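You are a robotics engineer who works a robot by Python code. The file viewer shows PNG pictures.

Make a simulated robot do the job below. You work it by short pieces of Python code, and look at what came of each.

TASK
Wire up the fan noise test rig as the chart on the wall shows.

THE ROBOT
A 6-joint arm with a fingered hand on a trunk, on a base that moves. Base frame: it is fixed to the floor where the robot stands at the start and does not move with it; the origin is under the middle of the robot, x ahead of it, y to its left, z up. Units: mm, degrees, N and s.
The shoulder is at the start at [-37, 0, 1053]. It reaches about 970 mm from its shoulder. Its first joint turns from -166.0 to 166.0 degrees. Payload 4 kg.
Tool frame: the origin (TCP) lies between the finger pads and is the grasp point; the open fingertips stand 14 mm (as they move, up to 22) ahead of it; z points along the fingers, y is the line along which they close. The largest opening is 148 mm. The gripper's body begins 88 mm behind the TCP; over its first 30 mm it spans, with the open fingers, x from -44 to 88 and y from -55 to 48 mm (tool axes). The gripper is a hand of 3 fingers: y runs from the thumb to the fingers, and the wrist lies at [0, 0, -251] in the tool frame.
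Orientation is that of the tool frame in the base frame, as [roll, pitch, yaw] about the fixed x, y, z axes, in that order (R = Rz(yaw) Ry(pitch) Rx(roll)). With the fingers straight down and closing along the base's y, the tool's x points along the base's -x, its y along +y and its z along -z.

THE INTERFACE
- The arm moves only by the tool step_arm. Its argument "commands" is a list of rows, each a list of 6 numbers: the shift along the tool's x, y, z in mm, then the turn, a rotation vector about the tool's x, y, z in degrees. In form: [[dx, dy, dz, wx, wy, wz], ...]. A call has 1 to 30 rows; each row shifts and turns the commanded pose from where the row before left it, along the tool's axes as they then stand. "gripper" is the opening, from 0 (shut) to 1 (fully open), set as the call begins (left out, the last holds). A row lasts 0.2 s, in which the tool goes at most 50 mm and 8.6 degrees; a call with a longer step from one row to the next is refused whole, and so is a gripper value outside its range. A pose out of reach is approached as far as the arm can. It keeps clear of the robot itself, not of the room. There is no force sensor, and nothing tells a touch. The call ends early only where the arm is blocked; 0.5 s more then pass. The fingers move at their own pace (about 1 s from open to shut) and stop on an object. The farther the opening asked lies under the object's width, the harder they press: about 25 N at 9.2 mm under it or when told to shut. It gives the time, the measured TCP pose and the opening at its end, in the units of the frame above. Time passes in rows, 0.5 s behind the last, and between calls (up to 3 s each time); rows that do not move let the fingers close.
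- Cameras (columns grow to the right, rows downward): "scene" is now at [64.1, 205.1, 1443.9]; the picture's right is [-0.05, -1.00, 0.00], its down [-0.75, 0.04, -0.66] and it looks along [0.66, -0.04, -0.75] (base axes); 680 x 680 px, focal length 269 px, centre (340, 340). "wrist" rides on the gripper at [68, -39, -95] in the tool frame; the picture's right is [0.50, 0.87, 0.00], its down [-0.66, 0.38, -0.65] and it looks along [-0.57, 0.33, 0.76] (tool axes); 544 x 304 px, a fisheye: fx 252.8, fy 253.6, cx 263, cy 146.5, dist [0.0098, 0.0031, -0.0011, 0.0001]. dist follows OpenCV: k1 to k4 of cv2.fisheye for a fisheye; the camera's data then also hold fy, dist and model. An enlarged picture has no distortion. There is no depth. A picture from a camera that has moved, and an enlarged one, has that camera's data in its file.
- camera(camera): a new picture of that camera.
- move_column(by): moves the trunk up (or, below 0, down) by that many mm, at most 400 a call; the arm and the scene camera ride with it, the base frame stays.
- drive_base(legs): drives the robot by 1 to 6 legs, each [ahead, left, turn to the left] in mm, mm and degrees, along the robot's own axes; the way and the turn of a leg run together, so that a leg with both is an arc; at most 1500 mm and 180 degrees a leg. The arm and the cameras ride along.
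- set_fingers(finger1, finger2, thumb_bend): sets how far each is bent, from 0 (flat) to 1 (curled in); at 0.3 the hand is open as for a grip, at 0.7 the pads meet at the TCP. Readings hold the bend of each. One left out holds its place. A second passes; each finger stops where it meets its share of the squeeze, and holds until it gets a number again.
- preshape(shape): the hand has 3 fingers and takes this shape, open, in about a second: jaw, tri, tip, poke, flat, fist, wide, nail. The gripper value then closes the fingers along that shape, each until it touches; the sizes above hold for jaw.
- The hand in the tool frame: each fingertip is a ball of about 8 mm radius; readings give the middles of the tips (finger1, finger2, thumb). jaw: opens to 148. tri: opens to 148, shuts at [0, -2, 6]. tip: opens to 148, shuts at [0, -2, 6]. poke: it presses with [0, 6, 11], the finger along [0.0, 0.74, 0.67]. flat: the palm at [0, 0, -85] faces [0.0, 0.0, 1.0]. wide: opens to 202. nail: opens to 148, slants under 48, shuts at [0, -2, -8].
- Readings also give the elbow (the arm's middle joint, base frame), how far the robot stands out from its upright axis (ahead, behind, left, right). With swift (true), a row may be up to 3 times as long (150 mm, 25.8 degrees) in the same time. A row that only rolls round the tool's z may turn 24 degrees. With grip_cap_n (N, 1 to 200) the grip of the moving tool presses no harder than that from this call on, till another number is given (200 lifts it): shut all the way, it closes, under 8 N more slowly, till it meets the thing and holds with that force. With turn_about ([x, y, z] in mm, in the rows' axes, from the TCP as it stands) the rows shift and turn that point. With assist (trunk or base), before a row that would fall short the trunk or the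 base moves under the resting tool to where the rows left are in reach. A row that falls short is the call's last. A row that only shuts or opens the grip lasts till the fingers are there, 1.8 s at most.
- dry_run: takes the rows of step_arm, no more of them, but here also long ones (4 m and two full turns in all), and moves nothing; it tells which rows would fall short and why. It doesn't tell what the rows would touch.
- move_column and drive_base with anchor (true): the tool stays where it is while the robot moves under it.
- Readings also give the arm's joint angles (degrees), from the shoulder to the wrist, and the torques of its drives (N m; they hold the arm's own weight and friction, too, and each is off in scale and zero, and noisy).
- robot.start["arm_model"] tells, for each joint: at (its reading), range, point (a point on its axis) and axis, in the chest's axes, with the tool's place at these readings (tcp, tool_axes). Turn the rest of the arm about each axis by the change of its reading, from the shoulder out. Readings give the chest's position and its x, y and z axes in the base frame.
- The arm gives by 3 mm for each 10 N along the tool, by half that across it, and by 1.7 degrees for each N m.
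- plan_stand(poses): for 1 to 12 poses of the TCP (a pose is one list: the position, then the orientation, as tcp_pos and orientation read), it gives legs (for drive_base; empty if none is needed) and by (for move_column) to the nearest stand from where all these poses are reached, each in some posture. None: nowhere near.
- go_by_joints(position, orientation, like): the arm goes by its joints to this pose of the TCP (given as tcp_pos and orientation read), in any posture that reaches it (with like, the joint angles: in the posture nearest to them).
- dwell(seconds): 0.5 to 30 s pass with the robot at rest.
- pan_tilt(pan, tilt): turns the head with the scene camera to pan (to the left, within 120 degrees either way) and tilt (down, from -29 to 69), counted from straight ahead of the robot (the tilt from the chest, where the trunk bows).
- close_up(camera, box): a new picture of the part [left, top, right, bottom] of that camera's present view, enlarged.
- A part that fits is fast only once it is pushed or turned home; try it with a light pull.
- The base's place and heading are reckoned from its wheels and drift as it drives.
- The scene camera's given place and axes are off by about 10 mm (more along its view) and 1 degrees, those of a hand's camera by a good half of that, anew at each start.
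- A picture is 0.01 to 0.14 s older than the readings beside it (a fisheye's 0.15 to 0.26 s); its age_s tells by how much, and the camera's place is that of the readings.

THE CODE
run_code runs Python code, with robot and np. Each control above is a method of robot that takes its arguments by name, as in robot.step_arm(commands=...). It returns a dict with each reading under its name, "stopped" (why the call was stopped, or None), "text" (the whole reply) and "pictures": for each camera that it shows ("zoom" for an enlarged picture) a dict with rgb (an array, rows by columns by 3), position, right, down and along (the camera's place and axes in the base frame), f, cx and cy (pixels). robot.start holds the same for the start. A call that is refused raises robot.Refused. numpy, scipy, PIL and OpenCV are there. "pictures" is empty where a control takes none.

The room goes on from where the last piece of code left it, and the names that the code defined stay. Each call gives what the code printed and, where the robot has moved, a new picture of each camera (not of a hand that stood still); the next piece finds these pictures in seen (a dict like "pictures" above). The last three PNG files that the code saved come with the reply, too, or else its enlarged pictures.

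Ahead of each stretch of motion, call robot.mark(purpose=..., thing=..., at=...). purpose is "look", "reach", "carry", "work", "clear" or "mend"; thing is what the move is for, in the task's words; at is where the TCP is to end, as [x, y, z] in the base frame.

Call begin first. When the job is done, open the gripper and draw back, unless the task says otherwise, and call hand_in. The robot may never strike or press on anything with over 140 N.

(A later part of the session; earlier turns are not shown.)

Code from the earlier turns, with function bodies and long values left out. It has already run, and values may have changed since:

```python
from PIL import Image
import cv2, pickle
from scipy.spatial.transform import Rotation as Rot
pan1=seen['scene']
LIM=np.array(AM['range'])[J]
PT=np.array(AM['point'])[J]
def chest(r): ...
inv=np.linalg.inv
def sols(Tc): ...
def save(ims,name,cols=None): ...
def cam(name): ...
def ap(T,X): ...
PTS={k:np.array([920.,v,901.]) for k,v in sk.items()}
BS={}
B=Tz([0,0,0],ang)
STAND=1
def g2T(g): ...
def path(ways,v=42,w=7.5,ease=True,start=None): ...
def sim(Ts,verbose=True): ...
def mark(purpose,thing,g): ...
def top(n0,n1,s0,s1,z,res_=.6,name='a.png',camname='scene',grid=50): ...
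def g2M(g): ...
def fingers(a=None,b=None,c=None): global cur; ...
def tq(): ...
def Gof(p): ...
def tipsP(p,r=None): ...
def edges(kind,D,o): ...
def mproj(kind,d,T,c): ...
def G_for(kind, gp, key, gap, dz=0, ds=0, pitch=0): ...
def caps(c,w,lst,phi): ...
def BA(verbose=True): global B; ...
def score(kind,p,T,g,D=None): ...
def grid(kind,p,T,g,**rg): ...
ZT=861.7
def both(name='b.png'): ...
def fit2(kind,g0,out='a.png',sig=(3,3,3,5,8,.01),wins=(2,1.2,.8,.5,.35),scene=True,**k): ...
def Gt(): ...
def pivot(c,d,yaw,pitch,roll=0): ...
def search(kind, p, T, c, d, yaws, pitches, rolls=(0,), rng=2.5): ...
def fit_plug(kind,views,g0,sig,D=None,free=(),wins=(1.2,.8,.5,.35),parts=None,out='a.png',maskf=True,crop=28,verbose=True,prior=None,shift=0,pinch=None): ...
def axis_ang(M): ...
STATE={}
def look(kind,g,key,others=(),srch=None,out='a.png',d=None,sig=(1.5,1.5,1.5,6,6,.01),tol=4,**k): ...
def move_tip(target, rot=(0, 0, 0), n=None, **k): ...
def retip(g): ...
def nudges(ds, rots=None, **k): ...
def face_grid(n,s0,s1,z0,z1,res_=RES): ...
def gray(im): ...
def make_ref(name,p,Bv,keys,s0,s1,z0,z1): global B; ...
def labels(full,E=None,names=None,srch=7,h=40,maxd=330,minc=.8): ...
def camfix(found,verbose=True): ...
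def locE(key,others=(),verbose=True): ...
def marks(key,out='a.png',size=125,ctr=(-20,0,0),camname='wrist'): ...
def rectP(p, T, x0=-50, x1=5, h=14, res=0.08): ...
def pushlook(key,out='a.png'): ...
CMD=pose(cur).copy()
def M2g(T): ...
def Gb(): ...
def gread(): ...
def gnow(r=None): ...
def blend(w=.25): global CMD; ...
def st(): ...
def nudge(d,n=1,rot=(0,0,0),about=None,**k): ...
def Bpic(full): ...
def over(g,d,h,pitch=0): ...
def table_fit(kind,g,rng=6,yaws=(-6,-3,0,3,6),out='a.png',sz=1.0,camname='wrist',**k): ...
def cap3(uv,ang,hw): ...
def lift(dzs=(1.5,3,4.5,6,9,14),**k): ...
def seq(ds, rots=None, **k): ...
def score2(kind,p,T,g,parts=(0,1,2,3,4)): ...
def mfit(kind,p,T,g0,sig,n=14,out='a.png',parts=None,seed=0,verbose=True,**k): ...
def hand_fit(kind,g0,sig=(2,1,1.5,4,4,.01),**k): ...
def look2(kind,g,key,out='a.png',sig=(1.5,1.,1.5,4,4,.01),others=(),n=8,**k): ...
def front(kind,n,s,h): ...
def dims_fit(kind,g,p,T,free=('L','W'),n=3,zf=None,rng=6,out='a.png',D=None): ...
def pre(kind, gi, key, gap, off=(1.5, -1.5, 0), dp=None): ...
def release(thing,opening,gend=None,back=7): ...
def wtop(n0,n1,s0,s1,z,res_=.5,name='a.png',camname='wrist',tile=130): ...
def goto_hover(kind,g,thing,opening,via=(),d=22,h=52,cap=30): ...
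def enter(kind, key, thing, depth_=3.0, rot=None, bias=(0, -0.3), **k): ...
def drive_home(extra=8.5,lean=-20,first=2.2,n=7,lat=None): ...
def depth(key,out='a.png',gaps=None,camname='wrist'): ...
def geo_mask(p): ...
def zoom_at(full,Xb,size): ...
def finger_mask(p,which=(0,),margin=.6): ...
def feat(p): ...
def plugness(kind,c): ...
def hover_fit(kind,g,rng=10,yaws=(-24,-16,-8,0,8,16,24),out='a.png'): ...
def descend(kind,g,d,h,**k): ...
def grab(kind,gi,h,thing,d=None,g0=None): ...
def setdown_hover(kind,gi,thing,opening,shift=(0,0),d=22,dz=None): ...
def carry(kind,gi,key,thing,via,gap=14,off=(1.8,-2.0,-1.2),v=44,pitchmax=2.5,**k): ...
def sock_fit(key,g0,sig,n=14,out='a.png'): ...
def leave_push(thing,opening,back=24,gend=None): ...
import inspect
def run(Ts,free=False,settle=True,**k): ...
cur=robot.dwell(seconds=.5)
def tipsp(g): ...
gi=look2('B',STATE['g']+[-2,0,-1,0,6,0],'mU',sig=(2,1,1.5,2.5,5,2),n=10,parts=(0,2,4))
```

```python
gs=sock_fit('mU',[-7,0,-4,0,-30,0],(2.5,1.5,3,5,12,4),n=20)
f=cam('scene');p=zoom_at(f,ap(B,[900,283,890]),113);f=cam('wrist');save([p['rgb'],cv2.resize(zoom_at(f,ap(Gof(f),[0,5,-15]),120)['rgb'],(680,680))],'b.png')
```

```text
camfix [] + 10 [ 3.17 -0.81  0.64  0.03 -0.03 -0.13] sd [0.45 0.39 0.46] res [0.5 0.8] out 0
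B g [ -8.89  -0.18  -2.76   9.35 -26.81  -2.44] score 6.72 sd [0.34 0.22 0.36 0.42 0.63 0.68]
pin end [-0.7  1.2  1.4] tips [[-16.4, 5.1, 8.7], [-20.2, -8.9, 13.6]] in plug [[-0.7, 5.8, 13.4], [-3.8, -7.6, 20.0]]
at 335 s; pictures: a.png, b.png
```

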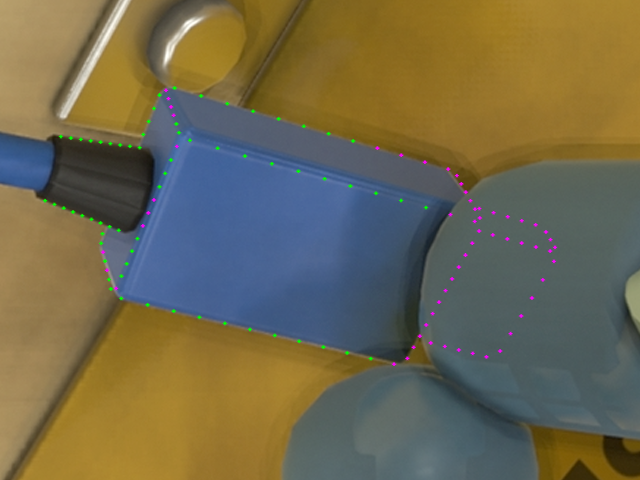

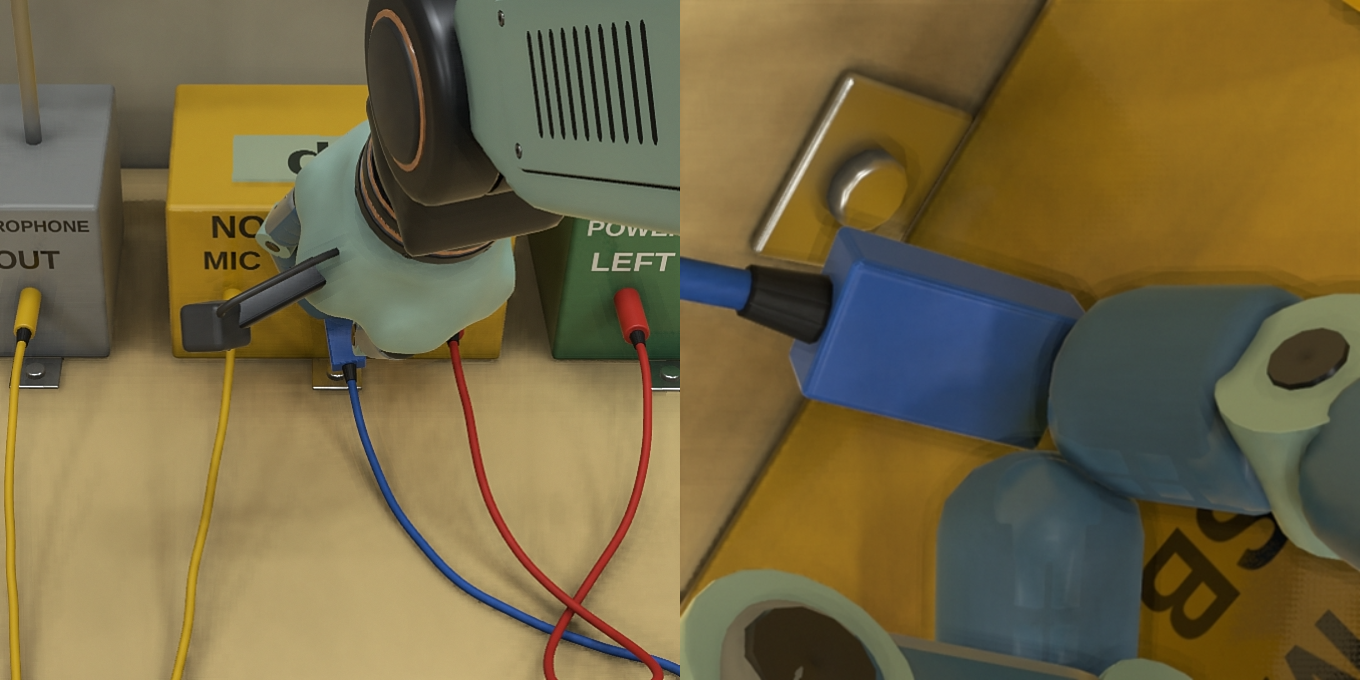

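```python
mark('mend','blue USB plug',[896,281,890,9,-10,0])
seq([[-4,2,4],[-8,3,2]],[(-2,-3,2),(-3,-4,2)],settle=False)
fingers(.6,None,.6)
gs=sock_fit('mU',gs,(2.5,1.5,3,5,8,4),n=12)
```

```text
t 336.3 G [892.9 284.3 915.9   9.   -5.7  -0. ] read-cmd [ 1.6 -2.5  0.4  0.  -0.1  0. ] q [-16  22  91 -26  15  28] tips [[12.0, 3.9, 5.6], [-1.0, 3.5, -2.4], [0.2, 28.5, -39.0]] [0.68, 0.74, 1.0]
t 337.4 G [892.9 284.3 915.9   9.   -5.7  -0. ] read-cmd [ 1.6 -2.5  0.5 -0.1 -0.1  0.1] q [-16  22  91 -26  15  28] tips [[22.6, 12.9, 5.9], [-23.4, 13.4, 6.6], [-0.8, 29.5, -38.6]] [0.6, 0.6, 1.0]
tips in G [[5.8, 22.6, 3.7], [6.6, -23.4, 3.5], [-6.9, -0.8, 49.5]]
camfix [] + 11 [ 2.99 -0.7  -0.95  0.03  0.05 -0.12] sd [0.27 0.5  0.51] res [0.4 1.5] out 0
B g [ -8.35  -0.47  -3.41   8.04 -24.65  -6.37] score 7.8 sd [0.34 0.16 0.13 0.28 0.39 0.54]
pin end [0.  0.7 0.5] tips [[-22.3, 20.8, 19.1], [-14.4, -24.6, 18.9]] in plug [[-0.5, 20.1, 27.4], [0.8, -25.5, 21.4]]
at 337 s; pictures: scene, wrist, a.png
```

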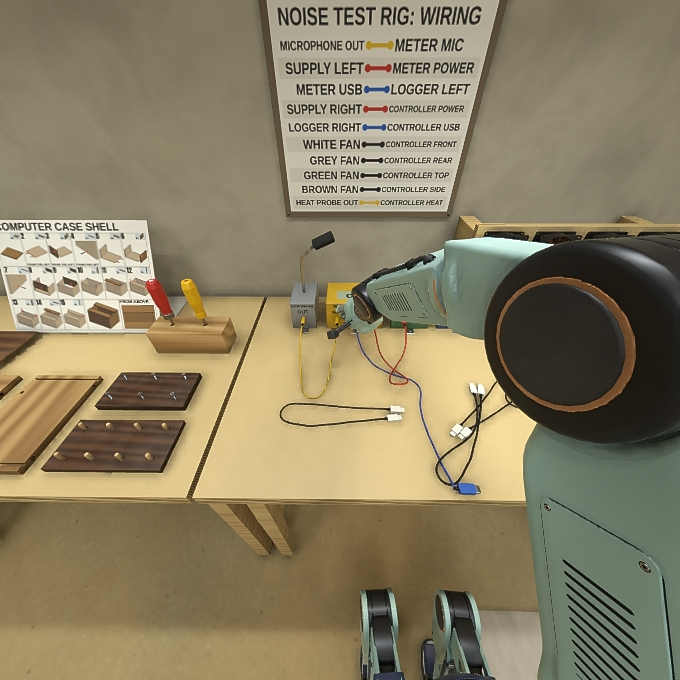

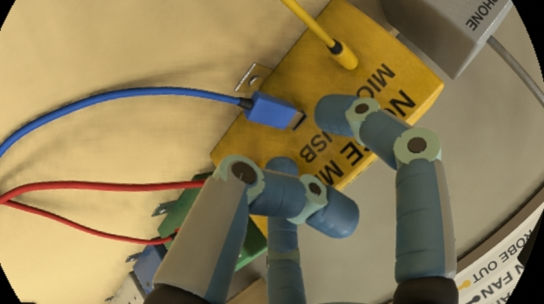

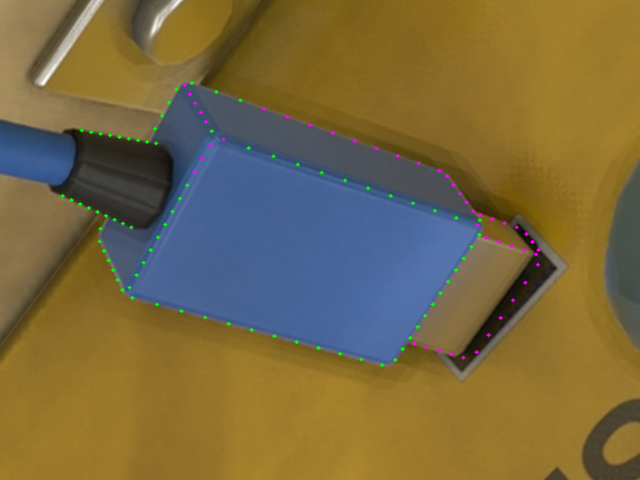

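```python
def fspheres(tips,thumb=True):
    S=[]
    for i in(0,1):
        er=np.array([.866*(1 if i==0 else -1),.5,0]);t=np.array(tips[i],float);th=np.radians(74 if t[2]<-4 else 55);u=er*np.sin(th)-np.array([0,0,np.cos(th)])
        for a,r in((0,8.8),(5,9.8),(10,10.3),(16,10.5),(23,10.5)):S.append((*(t+a*u),r))
        d=t+23*u
        for a in np.linspace(.2,1,5):S.append((*(d+a*(20*er+[0,0,-28])),11))
    if thumb:
        P=np.array([[0,-38,-88],[0,-26,-39],[0,6.6,-33],[0,26,-40]])
        for a,b,r in zip(P,P[1:],(13.5,12,11)):
            for f in np.linspace(0,1,5):S.append((*(a+f*(b-a)),r))
    return np.array(S)
def stdtips(rad):return [[.866*rad,.5*rad,6],[-.866*rad,.5*rad,6]]
def segd(P,a,b):
    a=np.array(a,float);b=np.array(b,float);t=np.clip((P-a)@(b-a)/((b-a)@(b-a)),0,1);return np.linalg.norm(P-a-t[:,None]*(b-a),axis=1)
for pit in(-6,-12,-18):
  for d in(17,20):
    M=g2M(gs);c=ap(M,[-d,0,-.5]);Gm=g2M([0,0,0,6,pit,-2]);Gm[:3,3]=c-Gm[:3,:3]@[1.8,0,1.2]
    S=fspheres(stdtips(21.5));P=ap(Gm@inv(Gt()),S[:,:3])
    print(pit,d,M2g(Gm).round(1),'red',(segd(P,[0,-50,0],[-27.7,-50,0])-6-S[:,3]).min().round(1),'yel',(segd(P,[0,50,0],[-27.7,50,0])-5-S[:,3]).min().round(1),'face',(-P[:,0]-S[:,3]).min().round(1),'low',(P[:,2]-S[:,3]).min().round(1))
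    g=M2g(Gm);g[:3]+=PTS['mU']-[1.5,-2.7,0];sim(path([g],v=12,w=4))
```

```text
-6 17 [-25.1  -2.9 -12.3   6.   -6.   -2. ] red -1.1 yel 1.6 face 9.0 low -19.0
sim ok True n 4 end [-18.  24.  92. -49.  16.  52.   0.] min [-18.  22.  91. -49.  15.  29.   0.] max [-16.  24.  92. -27.  16.  52.   0.] min|J6| 15.0 maxstep [0. 1. 0. 8. 0. 8.]
-6 20 [-27.8  -3.3 -13.6   6.   -6.   -2. ] red -2.1 yel 1.6 face 11.7 low -20.2
sim ok True n 4 end [-18.  24.  93. -50.  15.  54.   0.] min [-18.  22.  91. -50.  15.  29.   0.] max [-16.  24.  93. -27.  15.  54.   0.] min|J6| 15.0 maxstep [1. 1. 1. 8. 0. 9.]
-12 17 [-24.9  -2.9 -12.5   6.  -12.   -2. ] red -1.4 yel 2.0 face 10.1 low -20.0
sim ok True n 4 end [-18.  24.  97. -90.  12.  94.   0.] min [-18.  22.  91. -90.  12.  29.   0.] max [-16.  24.  97. -27.  15.  94.   0.] min|J6| 12.0 maxstep [ 1.  1.  2. 25.  2. 25.]
-12 20 [-27.6  -3.2 -13.8   6.  -12.   -2. ] red -2.3 yel 2.3 face 12.8 low -21.3
sim ok True n 4 end [-18.  23.  98. -92.  13.  96.   0.] min [-18.  22.  91. -92.  12.  29.   0.] max [-16.  23.  98. -27.  15.  96.   0.] min|J6| 12.0 maxstep [ 1.  1.  2. 25.  2. 26.]
-18 17 [-24.8  -2.8 -12.7   6.  -18.   -2. ] red -1.7 yel 2.4 face 10.8 low -25.9
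sim ok True n 5 end [ -18.   24.  102. -128.   17.  132.    0.] min [ -18.   22.   91. -128.   10.   29.    0.] max [-16.  24. 102. -27.  17. 132.   0.] min|J6| 10.0 maxstep [ 1.  1.  3. 35.  4. 35.]
-18 20 [-27.5  -3.2 -13.9   6.  -18.   -2. ] red -2.6 yel 3.2 face 13.5 low -27.1
sim ok True n 5 end [ -18.   24.  102. -129.   17.  133.    0.] min [ -18.   22.   91. -129.   10.   29.    0.] max [-16.  24. 102. -27.  17. 133.   0.] min|J6| 10.0 maxstep [ 1.  1.  3. 35.  4. 36.]
at 337 s; pictures: none, as the robot has not moved
```

```python
c=ap(g2M(gs),[-18,0,.8]);Gm=g2M([0,0,0,4,-6,-4]);Gm[:3,3]=c-Gm[:3,:3]@[1.8,0,1.2]
S=fspheres(stdtips(22));P=ap(Gm@inv(Gt()),S[:,:3]);print(M2g(Gm).round(1),'red',(segd(P,[0,-50,0],[-27.7,-50,0])-6-S[:,3]).min().round(1),'yel',(segd(P,[0,50,0],[-27.7,50,0])-5-S[:,3]).min().round(1))
full,E,fd=locE('mU',verbose=False);offv=(E@inv(B)@Gof(full))[:3,3]-Gb()[:3,3];print('vis-cmd',offv)
g=M2g(Gm);g[:3]+=PTS['mU']-offv
fingers(.622,None,.622)
Ts=path([g+[-2,0,12,0,0,0],g],v=9,w=4);sim(Ts);mark('mend','blue USB plug',g);run(Ts);tq()
gs=sock_fit('mU',gs,(1.5,1.,1.5,3,4,3),n=8)
```

```text
[-26.5  -2.9 -11.6   4.   -6.   -4. ] red 0.1 yel 0.3
vis-cmd [ 2.93 -3.65 -0.28]
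t 338.3 G [892.9 284.3 915.9   9.   -5.7  -0. ] read-cmd [ 1.6 -2.5  0.5 -0.1 -0.1  0.1] q [-16  22  91 -26  15  28] tips [[19.9, 11.6, 5.6], [-20.0, 10.8, 5.9], [-0.4, 28.4, -37.6]] [0.62, 0.62, 1.0]
tips in G [[4.6, 19.9, 3.2], [4.1, -20.0, 2.5], [-7.2, -0.4, 48.0]]
sim ok True n 5 end [-19.  24.  92. -56.  19.  61.   0.] min [-19.  22.  91. -56.  15.  29.   0.] max [-16.  24.  92. -27.  20.  61.   0.] min|J6| 15.0 maxstep [ 2.  1.  0. 13.  3. 14.]
t 339.8 G [890.5 283.8 889.6   4.   -6.   -4. ] read-cmd [-0.3 -0.4 -1.3  0.1 -0.3 -0. ] q [-19  24  93 -57  19  62] tips [[19.9, 11.6, 5.6], [-20.0, 10.8, 5.9], [-0.4, 28.4, -37.6]] [0.62, 0.62, 1.0]
tq [ -1.   -19.82  -6.98  -0.08  -0.29   0.02]
camfix [] + 19 [ 4.24 -0.87  0.48 -0.09 -0.01 -0.41] sd [0.14 0.19 0.49] res [0.4 0.9] out 0
B g [ -7.23  -0.94  -3.76   8.12 -25.37  -6.74] score 7.91 sd [0.36 0.19 0.07 0.32 0.27 0.44]
pin end [1.1 0.2 0.2] tips [[-24.4, 17.9, -9.0], [-22.5, -21.9, -6.9]] in plug [[-15.2, 20.8, 3.9], [-17.7, -19.1, 2.7]]
at 340 s; pictures: scene, wrist, a.png
```

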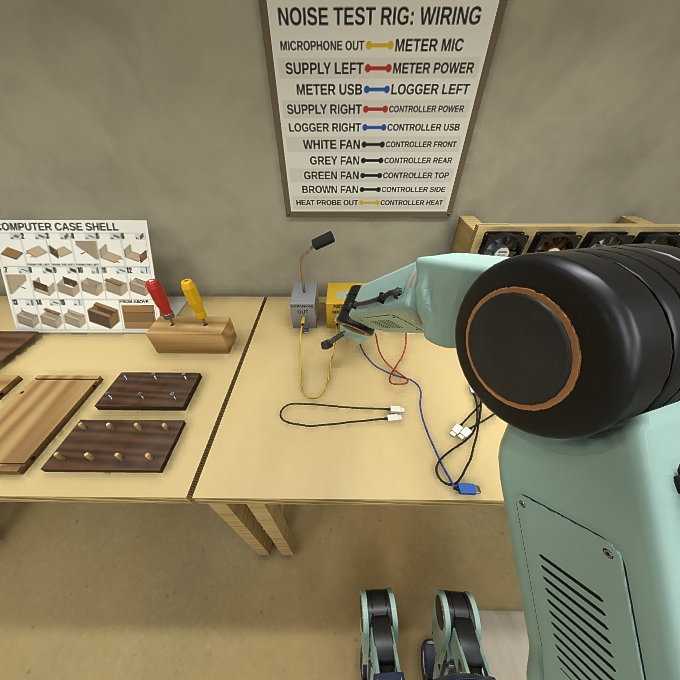

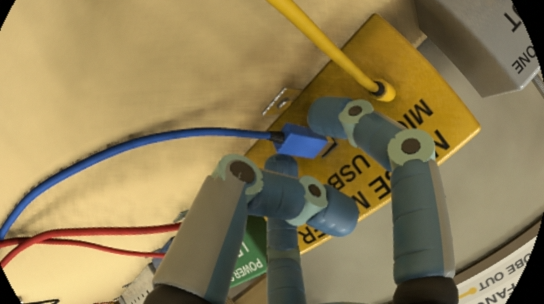

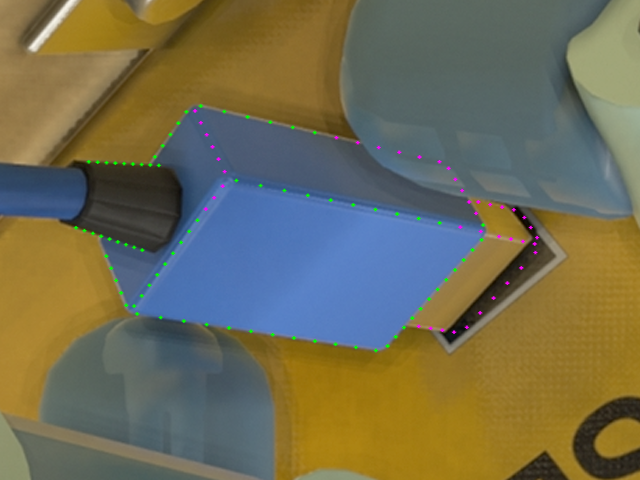

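```python
nudge([.5,-.6,-1.8],settle=False)
fingers(.8,None,.8);tq();run([CMD,CMD],settle=False)
g0=M2g(inv(g2M(np.r_[gnow()[:3]+offv-PTS['mU'],gnow()[3:]]))@g2M(gs))+[-4,0,0,0,0,0];print(g0)
gi=look2('B',g0,'mU',sig=(3,2,2.5,5,8,5),n=16,parts=(0,2,4));print(tipsp(gi))
```

```text
t 340.4 G [891.  283.2 887.8   4.   -6.   -4. ] read-cmd [-0.2 -1.4 -0.   0.2 -0.3  0.1] q [-19  24  92 -57  19  62] tips [[19.9, 11.6, 5.6], [-20.0, 10.8, 5.9], [-0.4, 28.4, -37.6]] [0.62, 0.62, 1.0]
t 341.5 G [891.  283.2 887.8   4.   -6.   -4. ] read-cmd [-0.4 -1.4  0.1  0.2 -0.3  0.1] q [-19  24  92 -57  19  62] tips [[11.5, 3.2, 3.0], [-13.8, 3.1, 2.4], [-0.6, 28.2, -39.3]] [0.69, 0.68, 1.0]
tips in G [[-3.7, 11.5, 0.4], [-4.2, -13.8, 0.8], [-8.4, -0.6, 49.3]]
tq [ -1.05 -19.86  -7.25  -0.18  -0.29   0.07]
t 341.8 G [891.  283.2 887.8   4.   -6.   -4. ] read-cmd [-0.4 -1.4  0.1  0.2 -0.3  0.1] q [-19  24  92 -57  19  62] tips [[11.5, 3.2, 3.0], [-13.8, 3.1, 2.4], [0.1, 27.2, -40.4]] [0.69, 0.68, 1.0]
[ 15.85   0.73   7.65   2.53 -19.61  -2.05]
camfix ['mU'] + 20 [ 3.88 -1.04  0.01 -0.   -0.05 -0.3 ] sd [0.15 0.2  0.49] res [ 0.7 17.7] out 2
B g [ 15.57  -0.79   3.78   1.85 -12.94  -2.29] score 5.58 sd [0.45 0.33 0.2  0.31 0.31 0.82]
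tip-socket [-4.05 -1.22 -5.06] plug ypr [  6.6 -19.1  -6.7] G [-26.7  -2.6 -13.2] vis-cmd [ 2.3 -2.7 -0.1] pinch in plug [-19.7   0.2   1.3]
[[-19.2, 12.9, 1.4], [-20.3, -12.4, 1.1]]
at 342 s; pictures: scene, wrist, a.png
```

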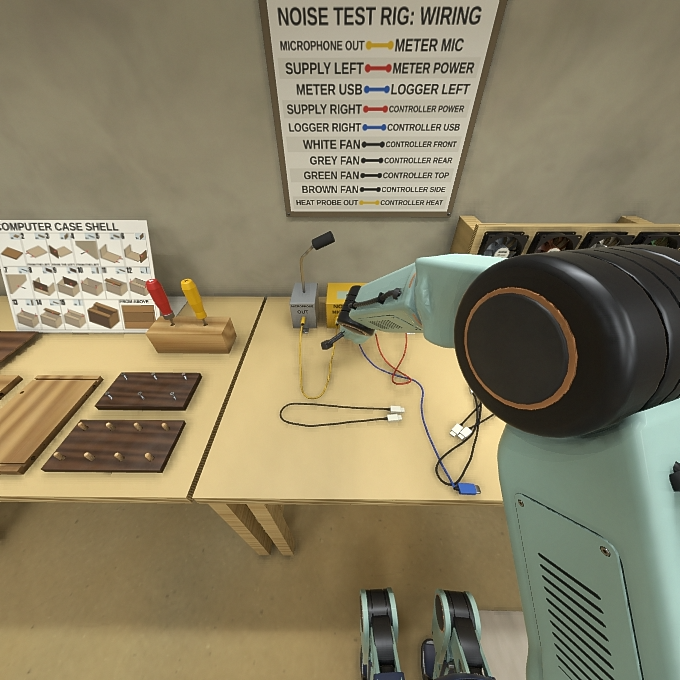

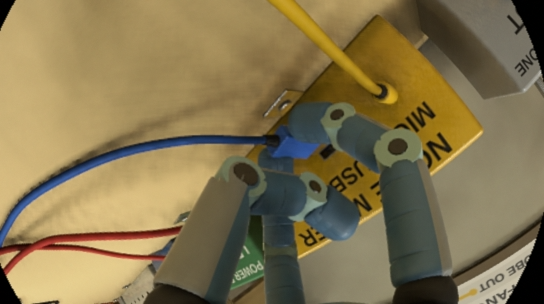

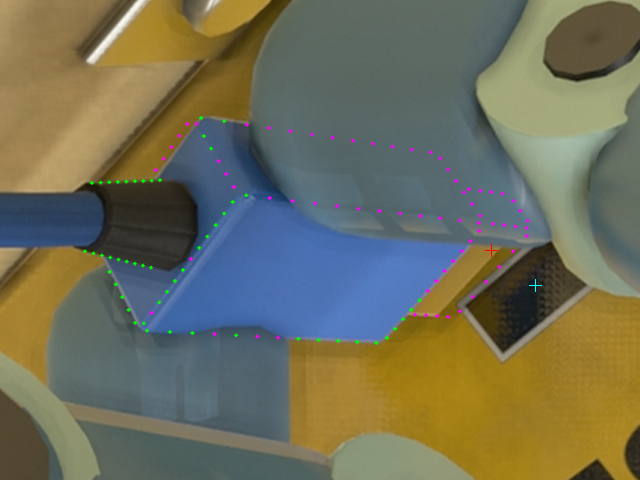

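```python
e=STATE['ang'];Rp=g2M([0,0,0,*e])[:3,:3];rot=np.degrees(Rot.from_matrix(g2M([0,0,0,0,-2,0])[:3,:3]@Rp.T).as_rotvec());print(rot)
mark('carry','blue USB plug',[890,286,901,0,10,0])
move_tip([-5.5,0,.3],rot,n=4);tq()
gi=look2('B',gi,'mU',sig=(1.5,1,1.5,3,4,3),n=8,parts=(0,2,4));print(tipsp(gi))
def clear(key):
    S=fspheres(cur['fingertips']);P=ap(STATE['GB']@inv(Gt()),S[:,:3])-PTS[key];m=P[:,2]-S[:,3]<52;i=np.argmin(np.where(m,-P[:,0]-S[:,3],99));print('face clearance',(-P[i,0]-S[i,3]).round(1),i,P[i].round(1))
clear('mU')
```

```text
[ 5.65 17.46 -5.31]
move [-2.87  3.86 12.54]
t 343.1 G [888.2 287.1 900.3  -1.1  11.3   2.1] read-cmd [-0.4 -0.8 -1.2  0.2  0.1  0.1] q [-17  29  74 -13  42  25] tips [[12.3, 4.1, 3.6], [-13.8, 3.1, 2.4], [0.1, 27.2, -40.4]] [0.69, 0.68, 1.0]
tq [ -0.91 -21.5   -7.42  -0.14  -0.49   0.1 ]
camfix [] + 23 [ 2.37 -1.03 -0.78 -0.17 -0.03 -0.23] sd [0.42 0.18 0.41] res [0.3 1.7] out 0
B g [ 14.51  -0.17   4.83   0.97 -13.19   0.85] score 5.87 sd [0.45 0.33 0.18 0.29 0.3  0.61]
tip-socket [-7.56  1.11  0.75] plug ypr [-0.7 -1.9  3. ] G [-30.8   1.9  -1.4] vis-cmd [ 1.  -2.1 -0.9] pinch in plug [-18.4  -0.3  -0. ]
[[-17.5, 12.8, -0.6], [-19.3, -13.3, 0.6]]
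face clearance 19.0 5 [-30.   33.1  22.5]
at 343 s; pictures: scene, wrist, a.png
```

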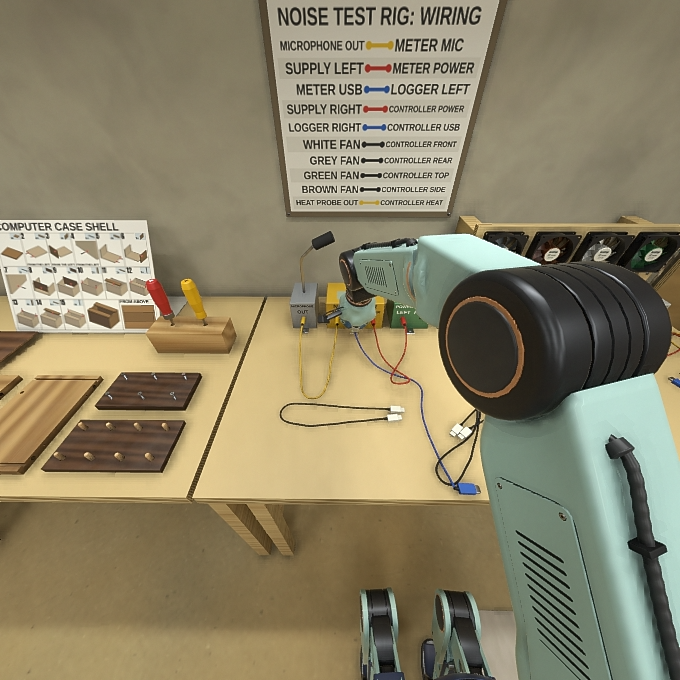

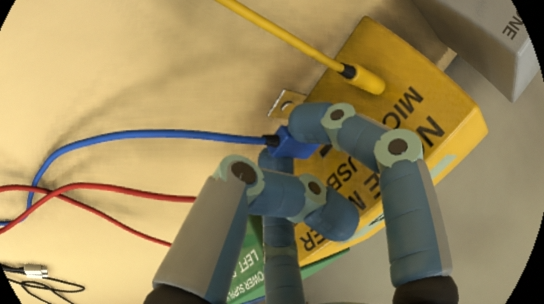

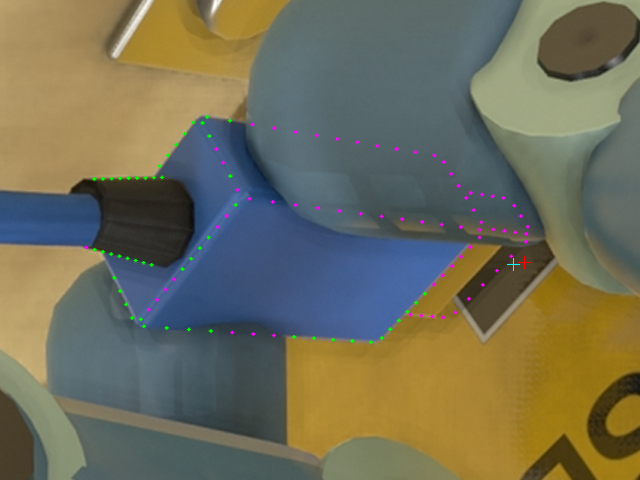

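```python
mark('work','blue USB plug',[908,286,903,0,4,0])
seq([[3,-.7,-.2],[2.5,-.3,-.2],[2.5,0,0],[2.5,0,.4],[2.5,0,.8]],[(-1.5,0,.4),(-1,0,.3),(0,0,0),(0,-1,0),(0,-2,0)]);tq()
gi=look2('B',gi+[-2,0,0,0,0,0],'mU',sig=(2,1,1.5,3,4,3),n=8,parts=(0,2,4));print(tipsp(gi));clear('mU')
```

```text
t 344.6 G [901.2 286.1 901.1  -0.9   8.3  -0.4] read-cmd [-1.8 -0.7  1.7 -0.  -0.1  0. ] q [-18  30  74 -19  40  29] tips [[12.0, 1.8, 2.0], [-13.3, 2.4, 2.4], [0.1, 27.2, -40.4]] [0.7, 0.69, 1.0]
tq [ -0.3  -22.41  -9.58  -0.57  -1.42   0.09]
camfix [] + 9 [ 1.17 -1.42 -0.38  0.02  0.   -0.18] sd [0.5  0.26 0.45] res [0.3 1.3] out 0
B g [12.04  0.25  2.24  0.79 -4.92  0.91] score 4.91 sd [0.45 0.35 0.21 0.32 0.27 0.59]
tip-socket [0.89 0.45 0.75] plug ypr [-0.2  3.2  0.5] G [-19.4   0.4   0.7] vis-cmd [-0.6 -2.6  0.4] pinch in plug [-17.2  -0.7  -0.4]
[[-17.4, 12.0, -0.6], [-17.1, -13.3, -0.2]]
face clearance 11.7 4 [-22.2  29.   17.6]
at 345 s; pictures: scene, wrist, a.png
```

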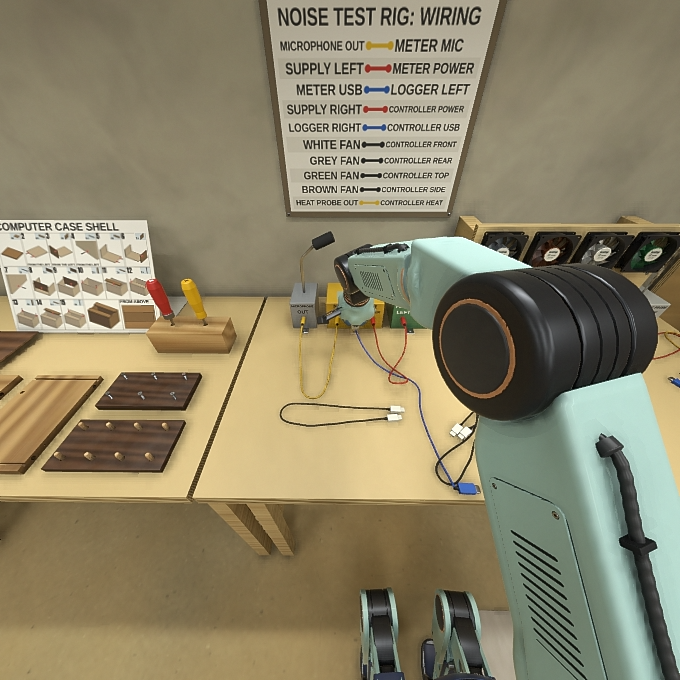

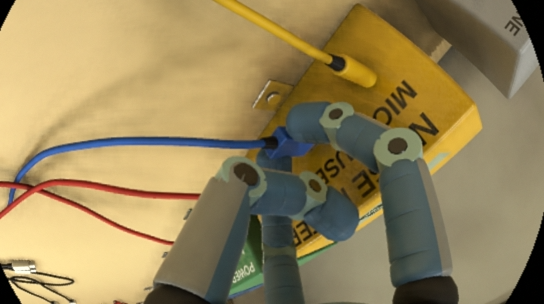

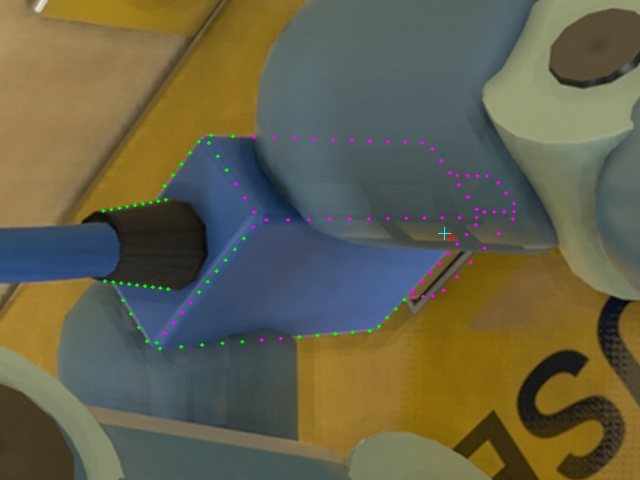

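```python
seq([[2,-.3,-1.2],[2,0,-.4],[2,0,0],[2,0,0]],[(0,-1,0),(0,-1,0),(0,-1,0),(0,-1,0)]);tq()
gi=look2('B',gi+[-2,0,0,0,0,0],'mU',sig=(2,1,1.5,3,4,3),n=8,parts=(0,2,4));print(tipsp(gi));clear('mU')
```

```text
t 345.9 G [909.2 285.8 899.5  -0.9   4.3  -0.4] read-cmd [-1.5 -0.4 -0.5 -0.1  0.2 -0.1] q [-18  29  76 -23  35  33] tips [[12.2, -0.9, 1.1], [-13.8, -0.7, 0.7], [0.1, 27.2, -40.4]] [0.71, 0.7, 1.0]
tq [  0.59 -21.92 -10.9   -0.74  -1.92   0.05]
camfix [] + 5 [ 0.51 -0.63  1.35  0.08 -0.02 -0.15] sd [0.53 0.32 0.45] res [0.4 0.9] out 0
B g [ 7.86  0.53  1.86  1.41 -5.05  1.26] score 5.68 sd [0.45 0.35 0.21 0.3  0.26 0.55]
tip-socket [3.49 0.34 0.68] plug ypr [ 0.2 -0.6  0.8] G [-12.6  -0.1  -0.7] vis-cmd [-1.8 -2.8  0.7] pinch in plug [-16.2  -0.9  -0.7]
[[-15.9, 12.0, -1.2], [-16.6, -13.9, -0.2]]
face clearance 8.4 34 [-19.4   0.5  48.6]
at 346 s; pictures: scene, wrist, a.png
```

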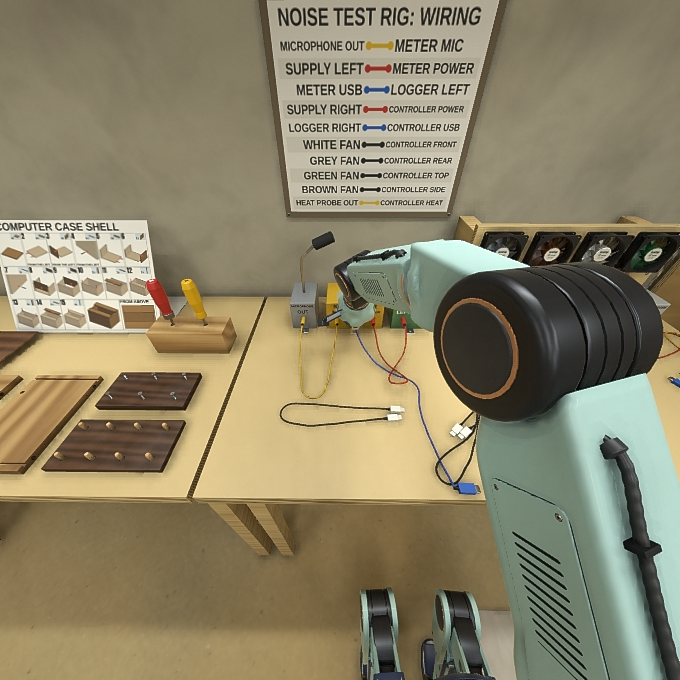

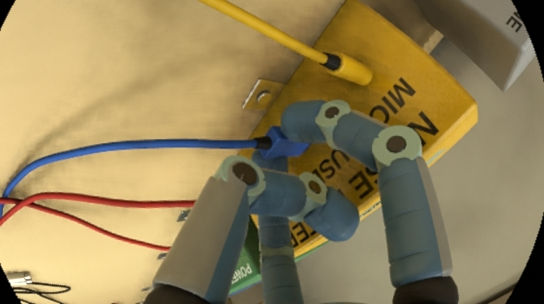

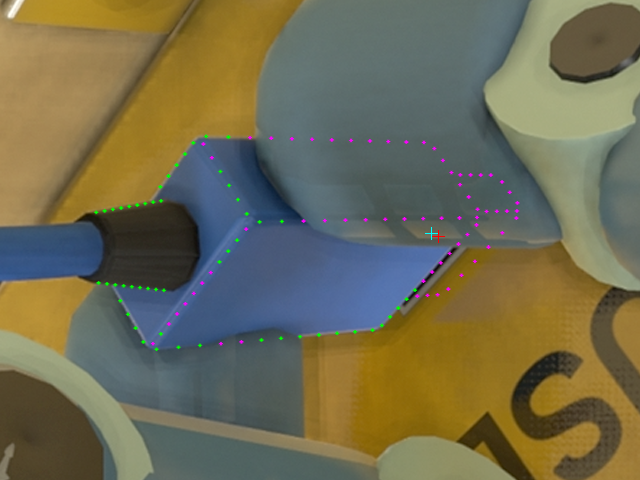

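```python
seq([[2.4,0,.4]]*6,[(0,-1.7,0)]*6);tq()
gi=look2('B',gi+[-5,0,0,0,8,0],'mU',sig=(2.5,1,2,3,4,3),n=10,parts=(0,2,4));print(tipsp(gi));clear('mU');depth('mU',out='b.png')
```

```text
t 347.6 G [923.6 285.8 901.9  -0.9  -5.9  -0.2] read-cmd [-7.2 -0.3  1.  -0.1  0.1 -0.1] q [-19  27  84 -45  22  54] tips [[12.6, -3.4, -1.6], [-14.7, -3.5, -0.6], [0.1, 27.2, -40.4]] [0.72, 0.71, 1.0]
tq [  2.98 -21.71 -13.76  -1.23  -2.27   0.04]
camfix [] + 6 [ 1.44 -1.8  -1.95  0.02  0.04 -0.04] sd [0.46 0.36 0.43] res [0.4 1. ] out 0
B g [ 1.3   0.13 -1.68  2.04  4.58  2.29] score 4.83 sd [0.53 0.43 0.28 0.45 0.24 0.56]
tip-socket [7.78 0.11 0.47] plug ypr [ 0.9 -1.3  1.7] G [-1.8 -0.1  1.8] vis-cmd [-5.3 -2.8  0.8] pinch in plug [-12.9  -0.7   0.5]
[[-12.7, 12.9, 0.4], [-13.1, -14.4, 0.6]]
face clearance 3.6 2 [-13.9  19.9   7.7]
mU gap 0.73 on axis 0.34 g [-0.7  0.1  0.4 -0.1 -0.7  1.8] score 5.0 G [-1.8 -0.1  1.8] tips [[-13.3, 12.7, 0.8], [-13.2, -14.6, 0.1]] nlab 6
at 348 s; pictures: scene, wrist, a.png, b.png
```

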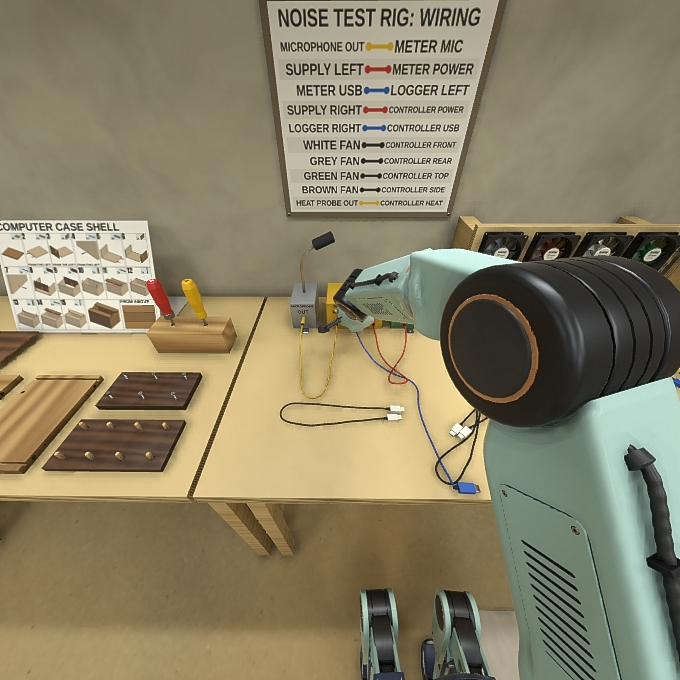

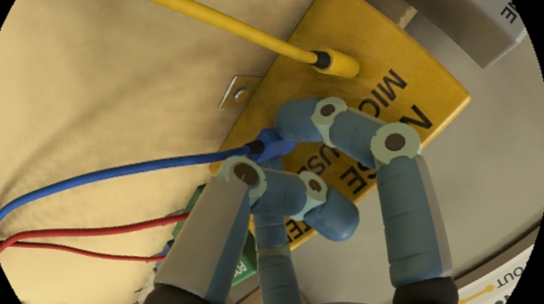

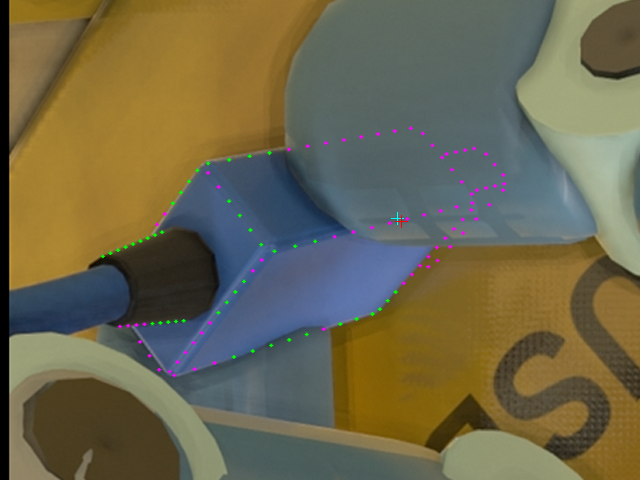

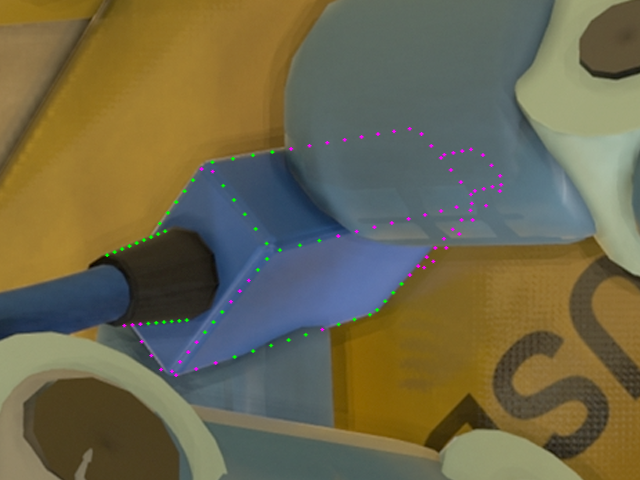

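```python
seq([[2,0,0]]);tq();depth('mU',out='b.png')
mark('clear','blue USB plug',[870,284,950,0,0,0])
seq([[-6,0,0],[-6,0,-.3],[-4.5,0,-.3]],settle=False);tq()
fingers(.635,None,.635);tq();depth('mU',out='a.png')
```

```text
t 348.3 G [925.6 285.8 901.9  -0.9  -5.9  -0.2] read-cmd [-7.5 -0.4 -0.1 -0.1  0.  -0.2] q [-19  28  84 -44  23  54] tips [[12.6, -3.4, -1.6], [-14.3, -5.4, -0.5], [0.1, 27.2, -40.4]] [0.72, 0.71, 1.0]
tq [  2.32 -21.68 -14.05  -1.26  -2.31   0.04]
mU gap 0.23 on axis 0.1 g [-0.2 -0.1  0.3  0.5 -1.1  1.7] score 4.8 G [0.3 0.  1.8] tips [[-11.2, 12.8, 0.7], [-12.4, -14.1, -1.3]] nlab 4
t 349.8 G [909.1 285.8 901.3  -0.9  -5.9  -0.2] read-cmd [-0.4 -1.2 -1.3  0.  -0.2  0. ] q [-19  26  87 -48  21  58] tips [[13.2, 3.3, 3.5], [-13.1, 2.9, 1.7], [0.1, 27.2, -40.4]] [0.69, 0.69, 1.0]
tq [  0.49 -21.05  -7.07  -0.34   0.     0.12]
t 351.0 G [909.1 285.8 901.3  -0.9  -5.9  -0.2] read-cmd [-0.5 -1.8 -0.   0.  -0.2  0. ] q [-19  26  87 -48  21  58] tips [[14.3, 9.2, 5.1], [-18.7, 9.8, 4.6], [0.1, 27.2, -40.4]] [0.65, 0.63, 1.0]
tips in G [[2.4, 14.3, 2.2], [2.5, -18.7, 3.0], [-9.8, 0.1, 49.6]]
tq [  0.03 -20.59  -7.28  -0.43  -0.16   0.11]
mU gap 0.54 on axis 0.65 g [-0.5 -0.2  0.1  0.2  0.3 -0.1] score 6.5 G [-10.   -2.    0.5] tips [[-7.6, 12.3, 2.8], [-8.2, -20.7, 3.8]] nlab 8
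at 351 s; pictures: scene, wrist, b.png, a.png
```

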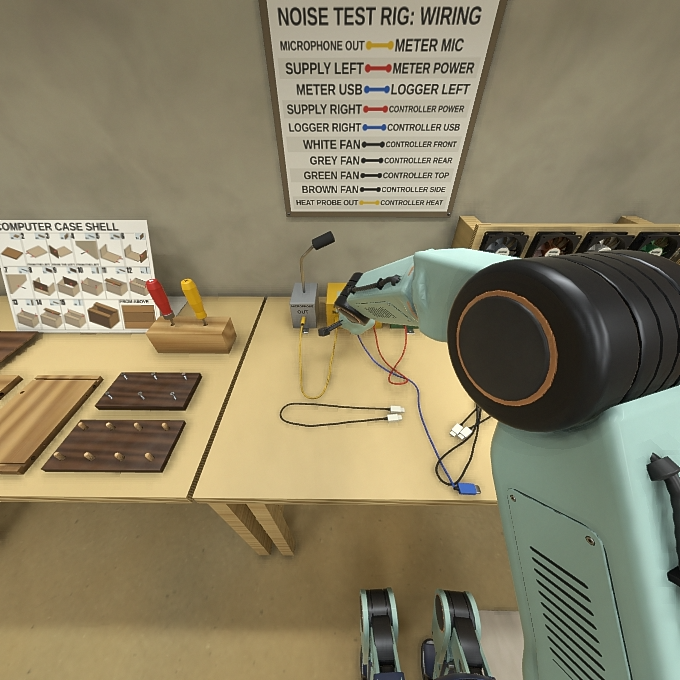

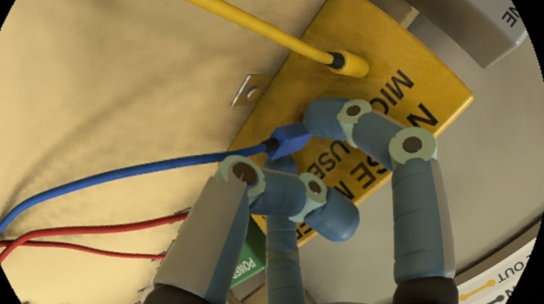

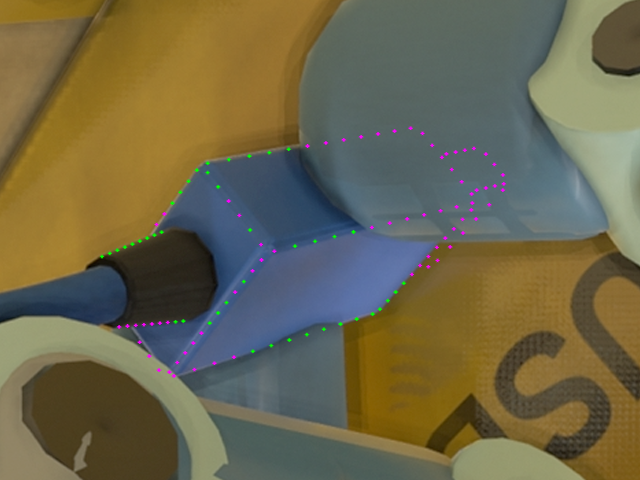

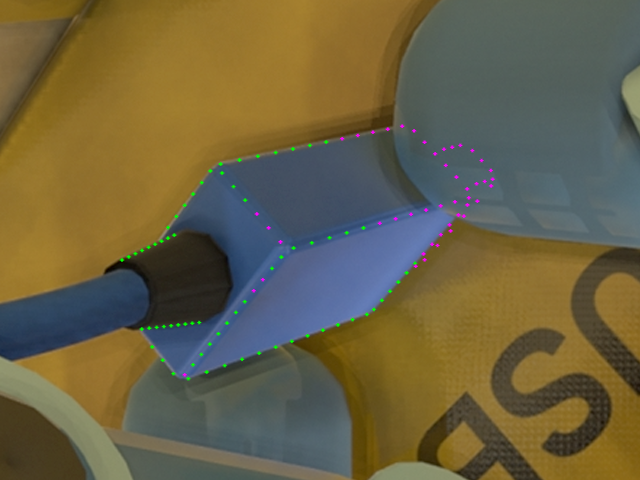

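```python
g=gnow();Ts=[CMD,g2T(g+[-1.5,3,5,0,0,0]),g2T(g+[-5,3,18,0,1,0])]+path([[868,280,948,0,4,0]],start=g+[-5,3,18,0,1,0],v=22,ease=False)[1:];sim(Ts);run(Ts,free=True)
depth('mU',out='b.png')
top(440,940,-150,400,ZT+3,.5,'a.png')
```

```text
sim ok True n 5 end [-19.  20.  84. -22.  36.  32.   0.] min [-20.  20.  84. -47.  22.  32.   0.] max [-19.  26.  87. -22.  36.  57.   0.] min|J6| 22.0 maxstep [0. 2. 1. 8. 4. 8.]
t 352.6 G [868.  279.5 947.8   0.    4.   -0. ] read-cmd [-0.1 -1.5 -0.6  0.1  0.   0. ] q [-19  20  84 -22  36  31] tips [[17.4, 11.0, 6.2], [-18.5, 10.1, 6.8], [-0.1, 29.2, -38.7]] [0.63, 0.63, 1.0]
mU gap 0.41 on axis 0.11 g [-0.4 -0.1  0.3  0.6 -0.4 -0.5] score 7.9 G [-49.7  -6.4  47.5] tips [[-45.1, 11.0, 49.6], [-45.6, -24.9, 48.5]] nlab 13
px->n=940-0.5*y, s=400-0.5*x
at 353 s; pictures: scene, wrist, b.png, a.png
```

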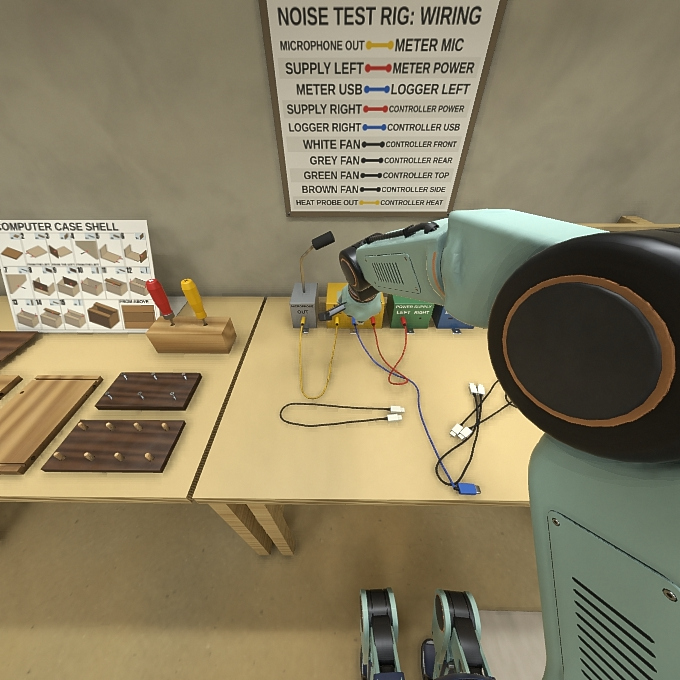

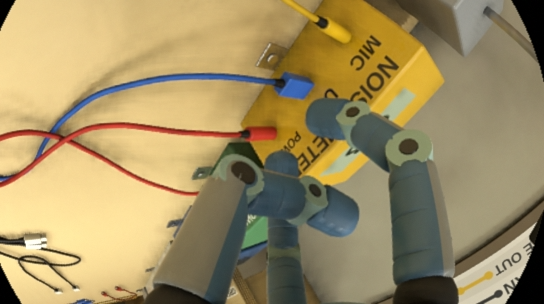

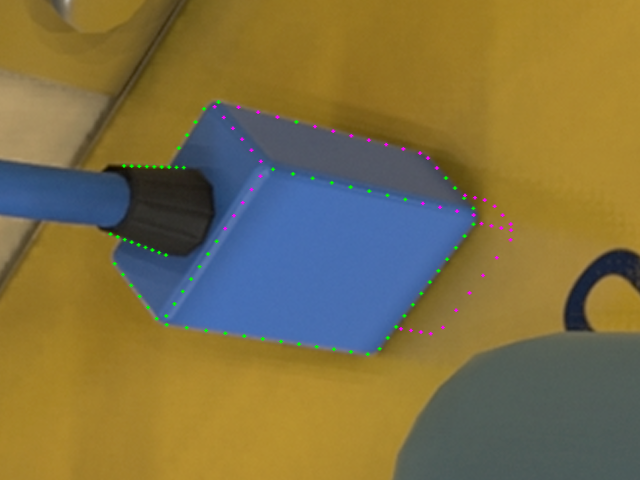

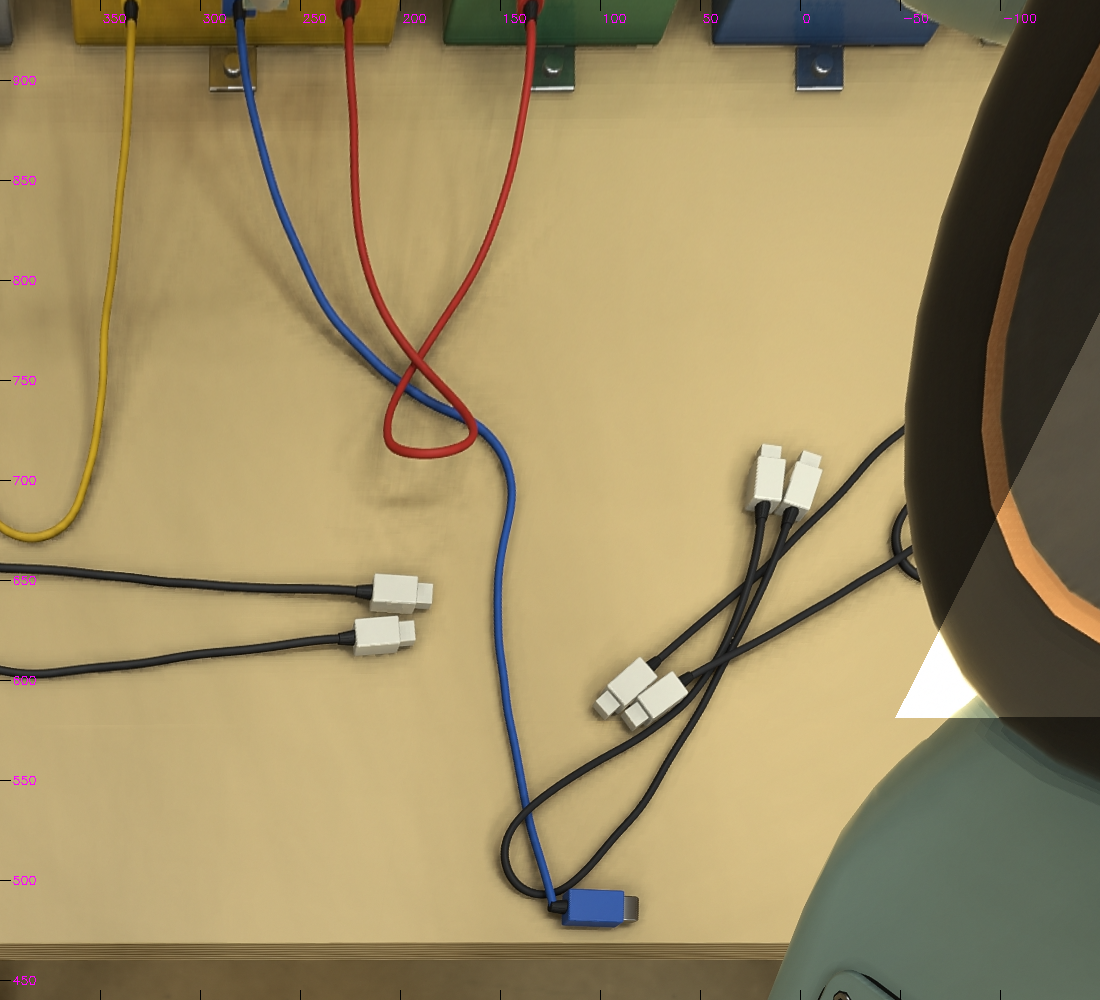

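```python
print(LIM,BS,STAND);print('start in bench',ap(inv(B),[0,0,0]),'now',ap(inv(B),[179.8,181.8,0]))
print(robot.start['how far the robot stands out'] if 'how far the robot stands out' in robot.start else robot.start['stands out'],cur['stands out'])
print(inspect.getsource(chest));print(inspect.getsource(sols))
print(robot.start['chest position'],robot.start['chest axes'],PT)
Image.fromarray(robot.start['pictures']['scene']['rgb']).save('a.png')
print(type(pan1),pan1.keys() if isinstance(pan1,dict) else '')
```

```text
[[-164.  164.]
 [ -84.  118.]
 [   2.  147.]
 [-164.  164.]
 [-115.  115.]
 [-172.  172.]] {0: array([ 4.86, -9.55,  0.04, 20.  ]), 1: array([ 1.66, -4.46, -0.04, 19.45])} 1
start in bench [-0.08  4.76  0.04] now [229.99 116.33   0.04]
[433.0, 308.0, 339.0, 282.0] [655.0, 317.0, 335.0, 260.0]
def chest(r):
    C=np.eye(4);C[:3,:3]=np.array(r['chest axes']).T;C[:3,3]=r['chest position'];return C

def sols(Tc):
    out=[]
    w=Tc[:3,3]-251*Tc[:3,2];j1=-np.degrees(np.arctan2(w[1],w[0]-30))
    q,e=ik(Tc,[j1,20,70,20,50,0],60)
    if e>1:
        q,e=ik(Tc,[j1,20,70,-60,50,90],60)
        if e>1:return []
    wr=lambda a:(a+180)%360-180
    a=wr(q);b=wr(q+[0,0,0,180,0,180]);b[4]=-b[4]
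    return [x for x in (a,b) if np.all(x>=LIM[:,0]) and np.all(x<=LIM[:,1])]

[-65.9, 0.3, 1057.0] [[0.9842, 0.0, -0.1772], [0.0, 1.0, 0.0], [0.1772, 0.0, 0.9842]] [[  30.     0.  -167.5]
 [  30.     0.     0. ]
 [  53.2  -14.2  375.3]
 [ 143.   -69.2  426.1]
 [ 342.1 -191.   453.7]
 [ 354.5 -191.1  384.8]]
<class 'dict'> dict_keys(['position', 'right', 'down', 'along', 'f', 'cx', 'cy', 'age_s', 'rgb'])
at 353 s; pictures: a.png
```

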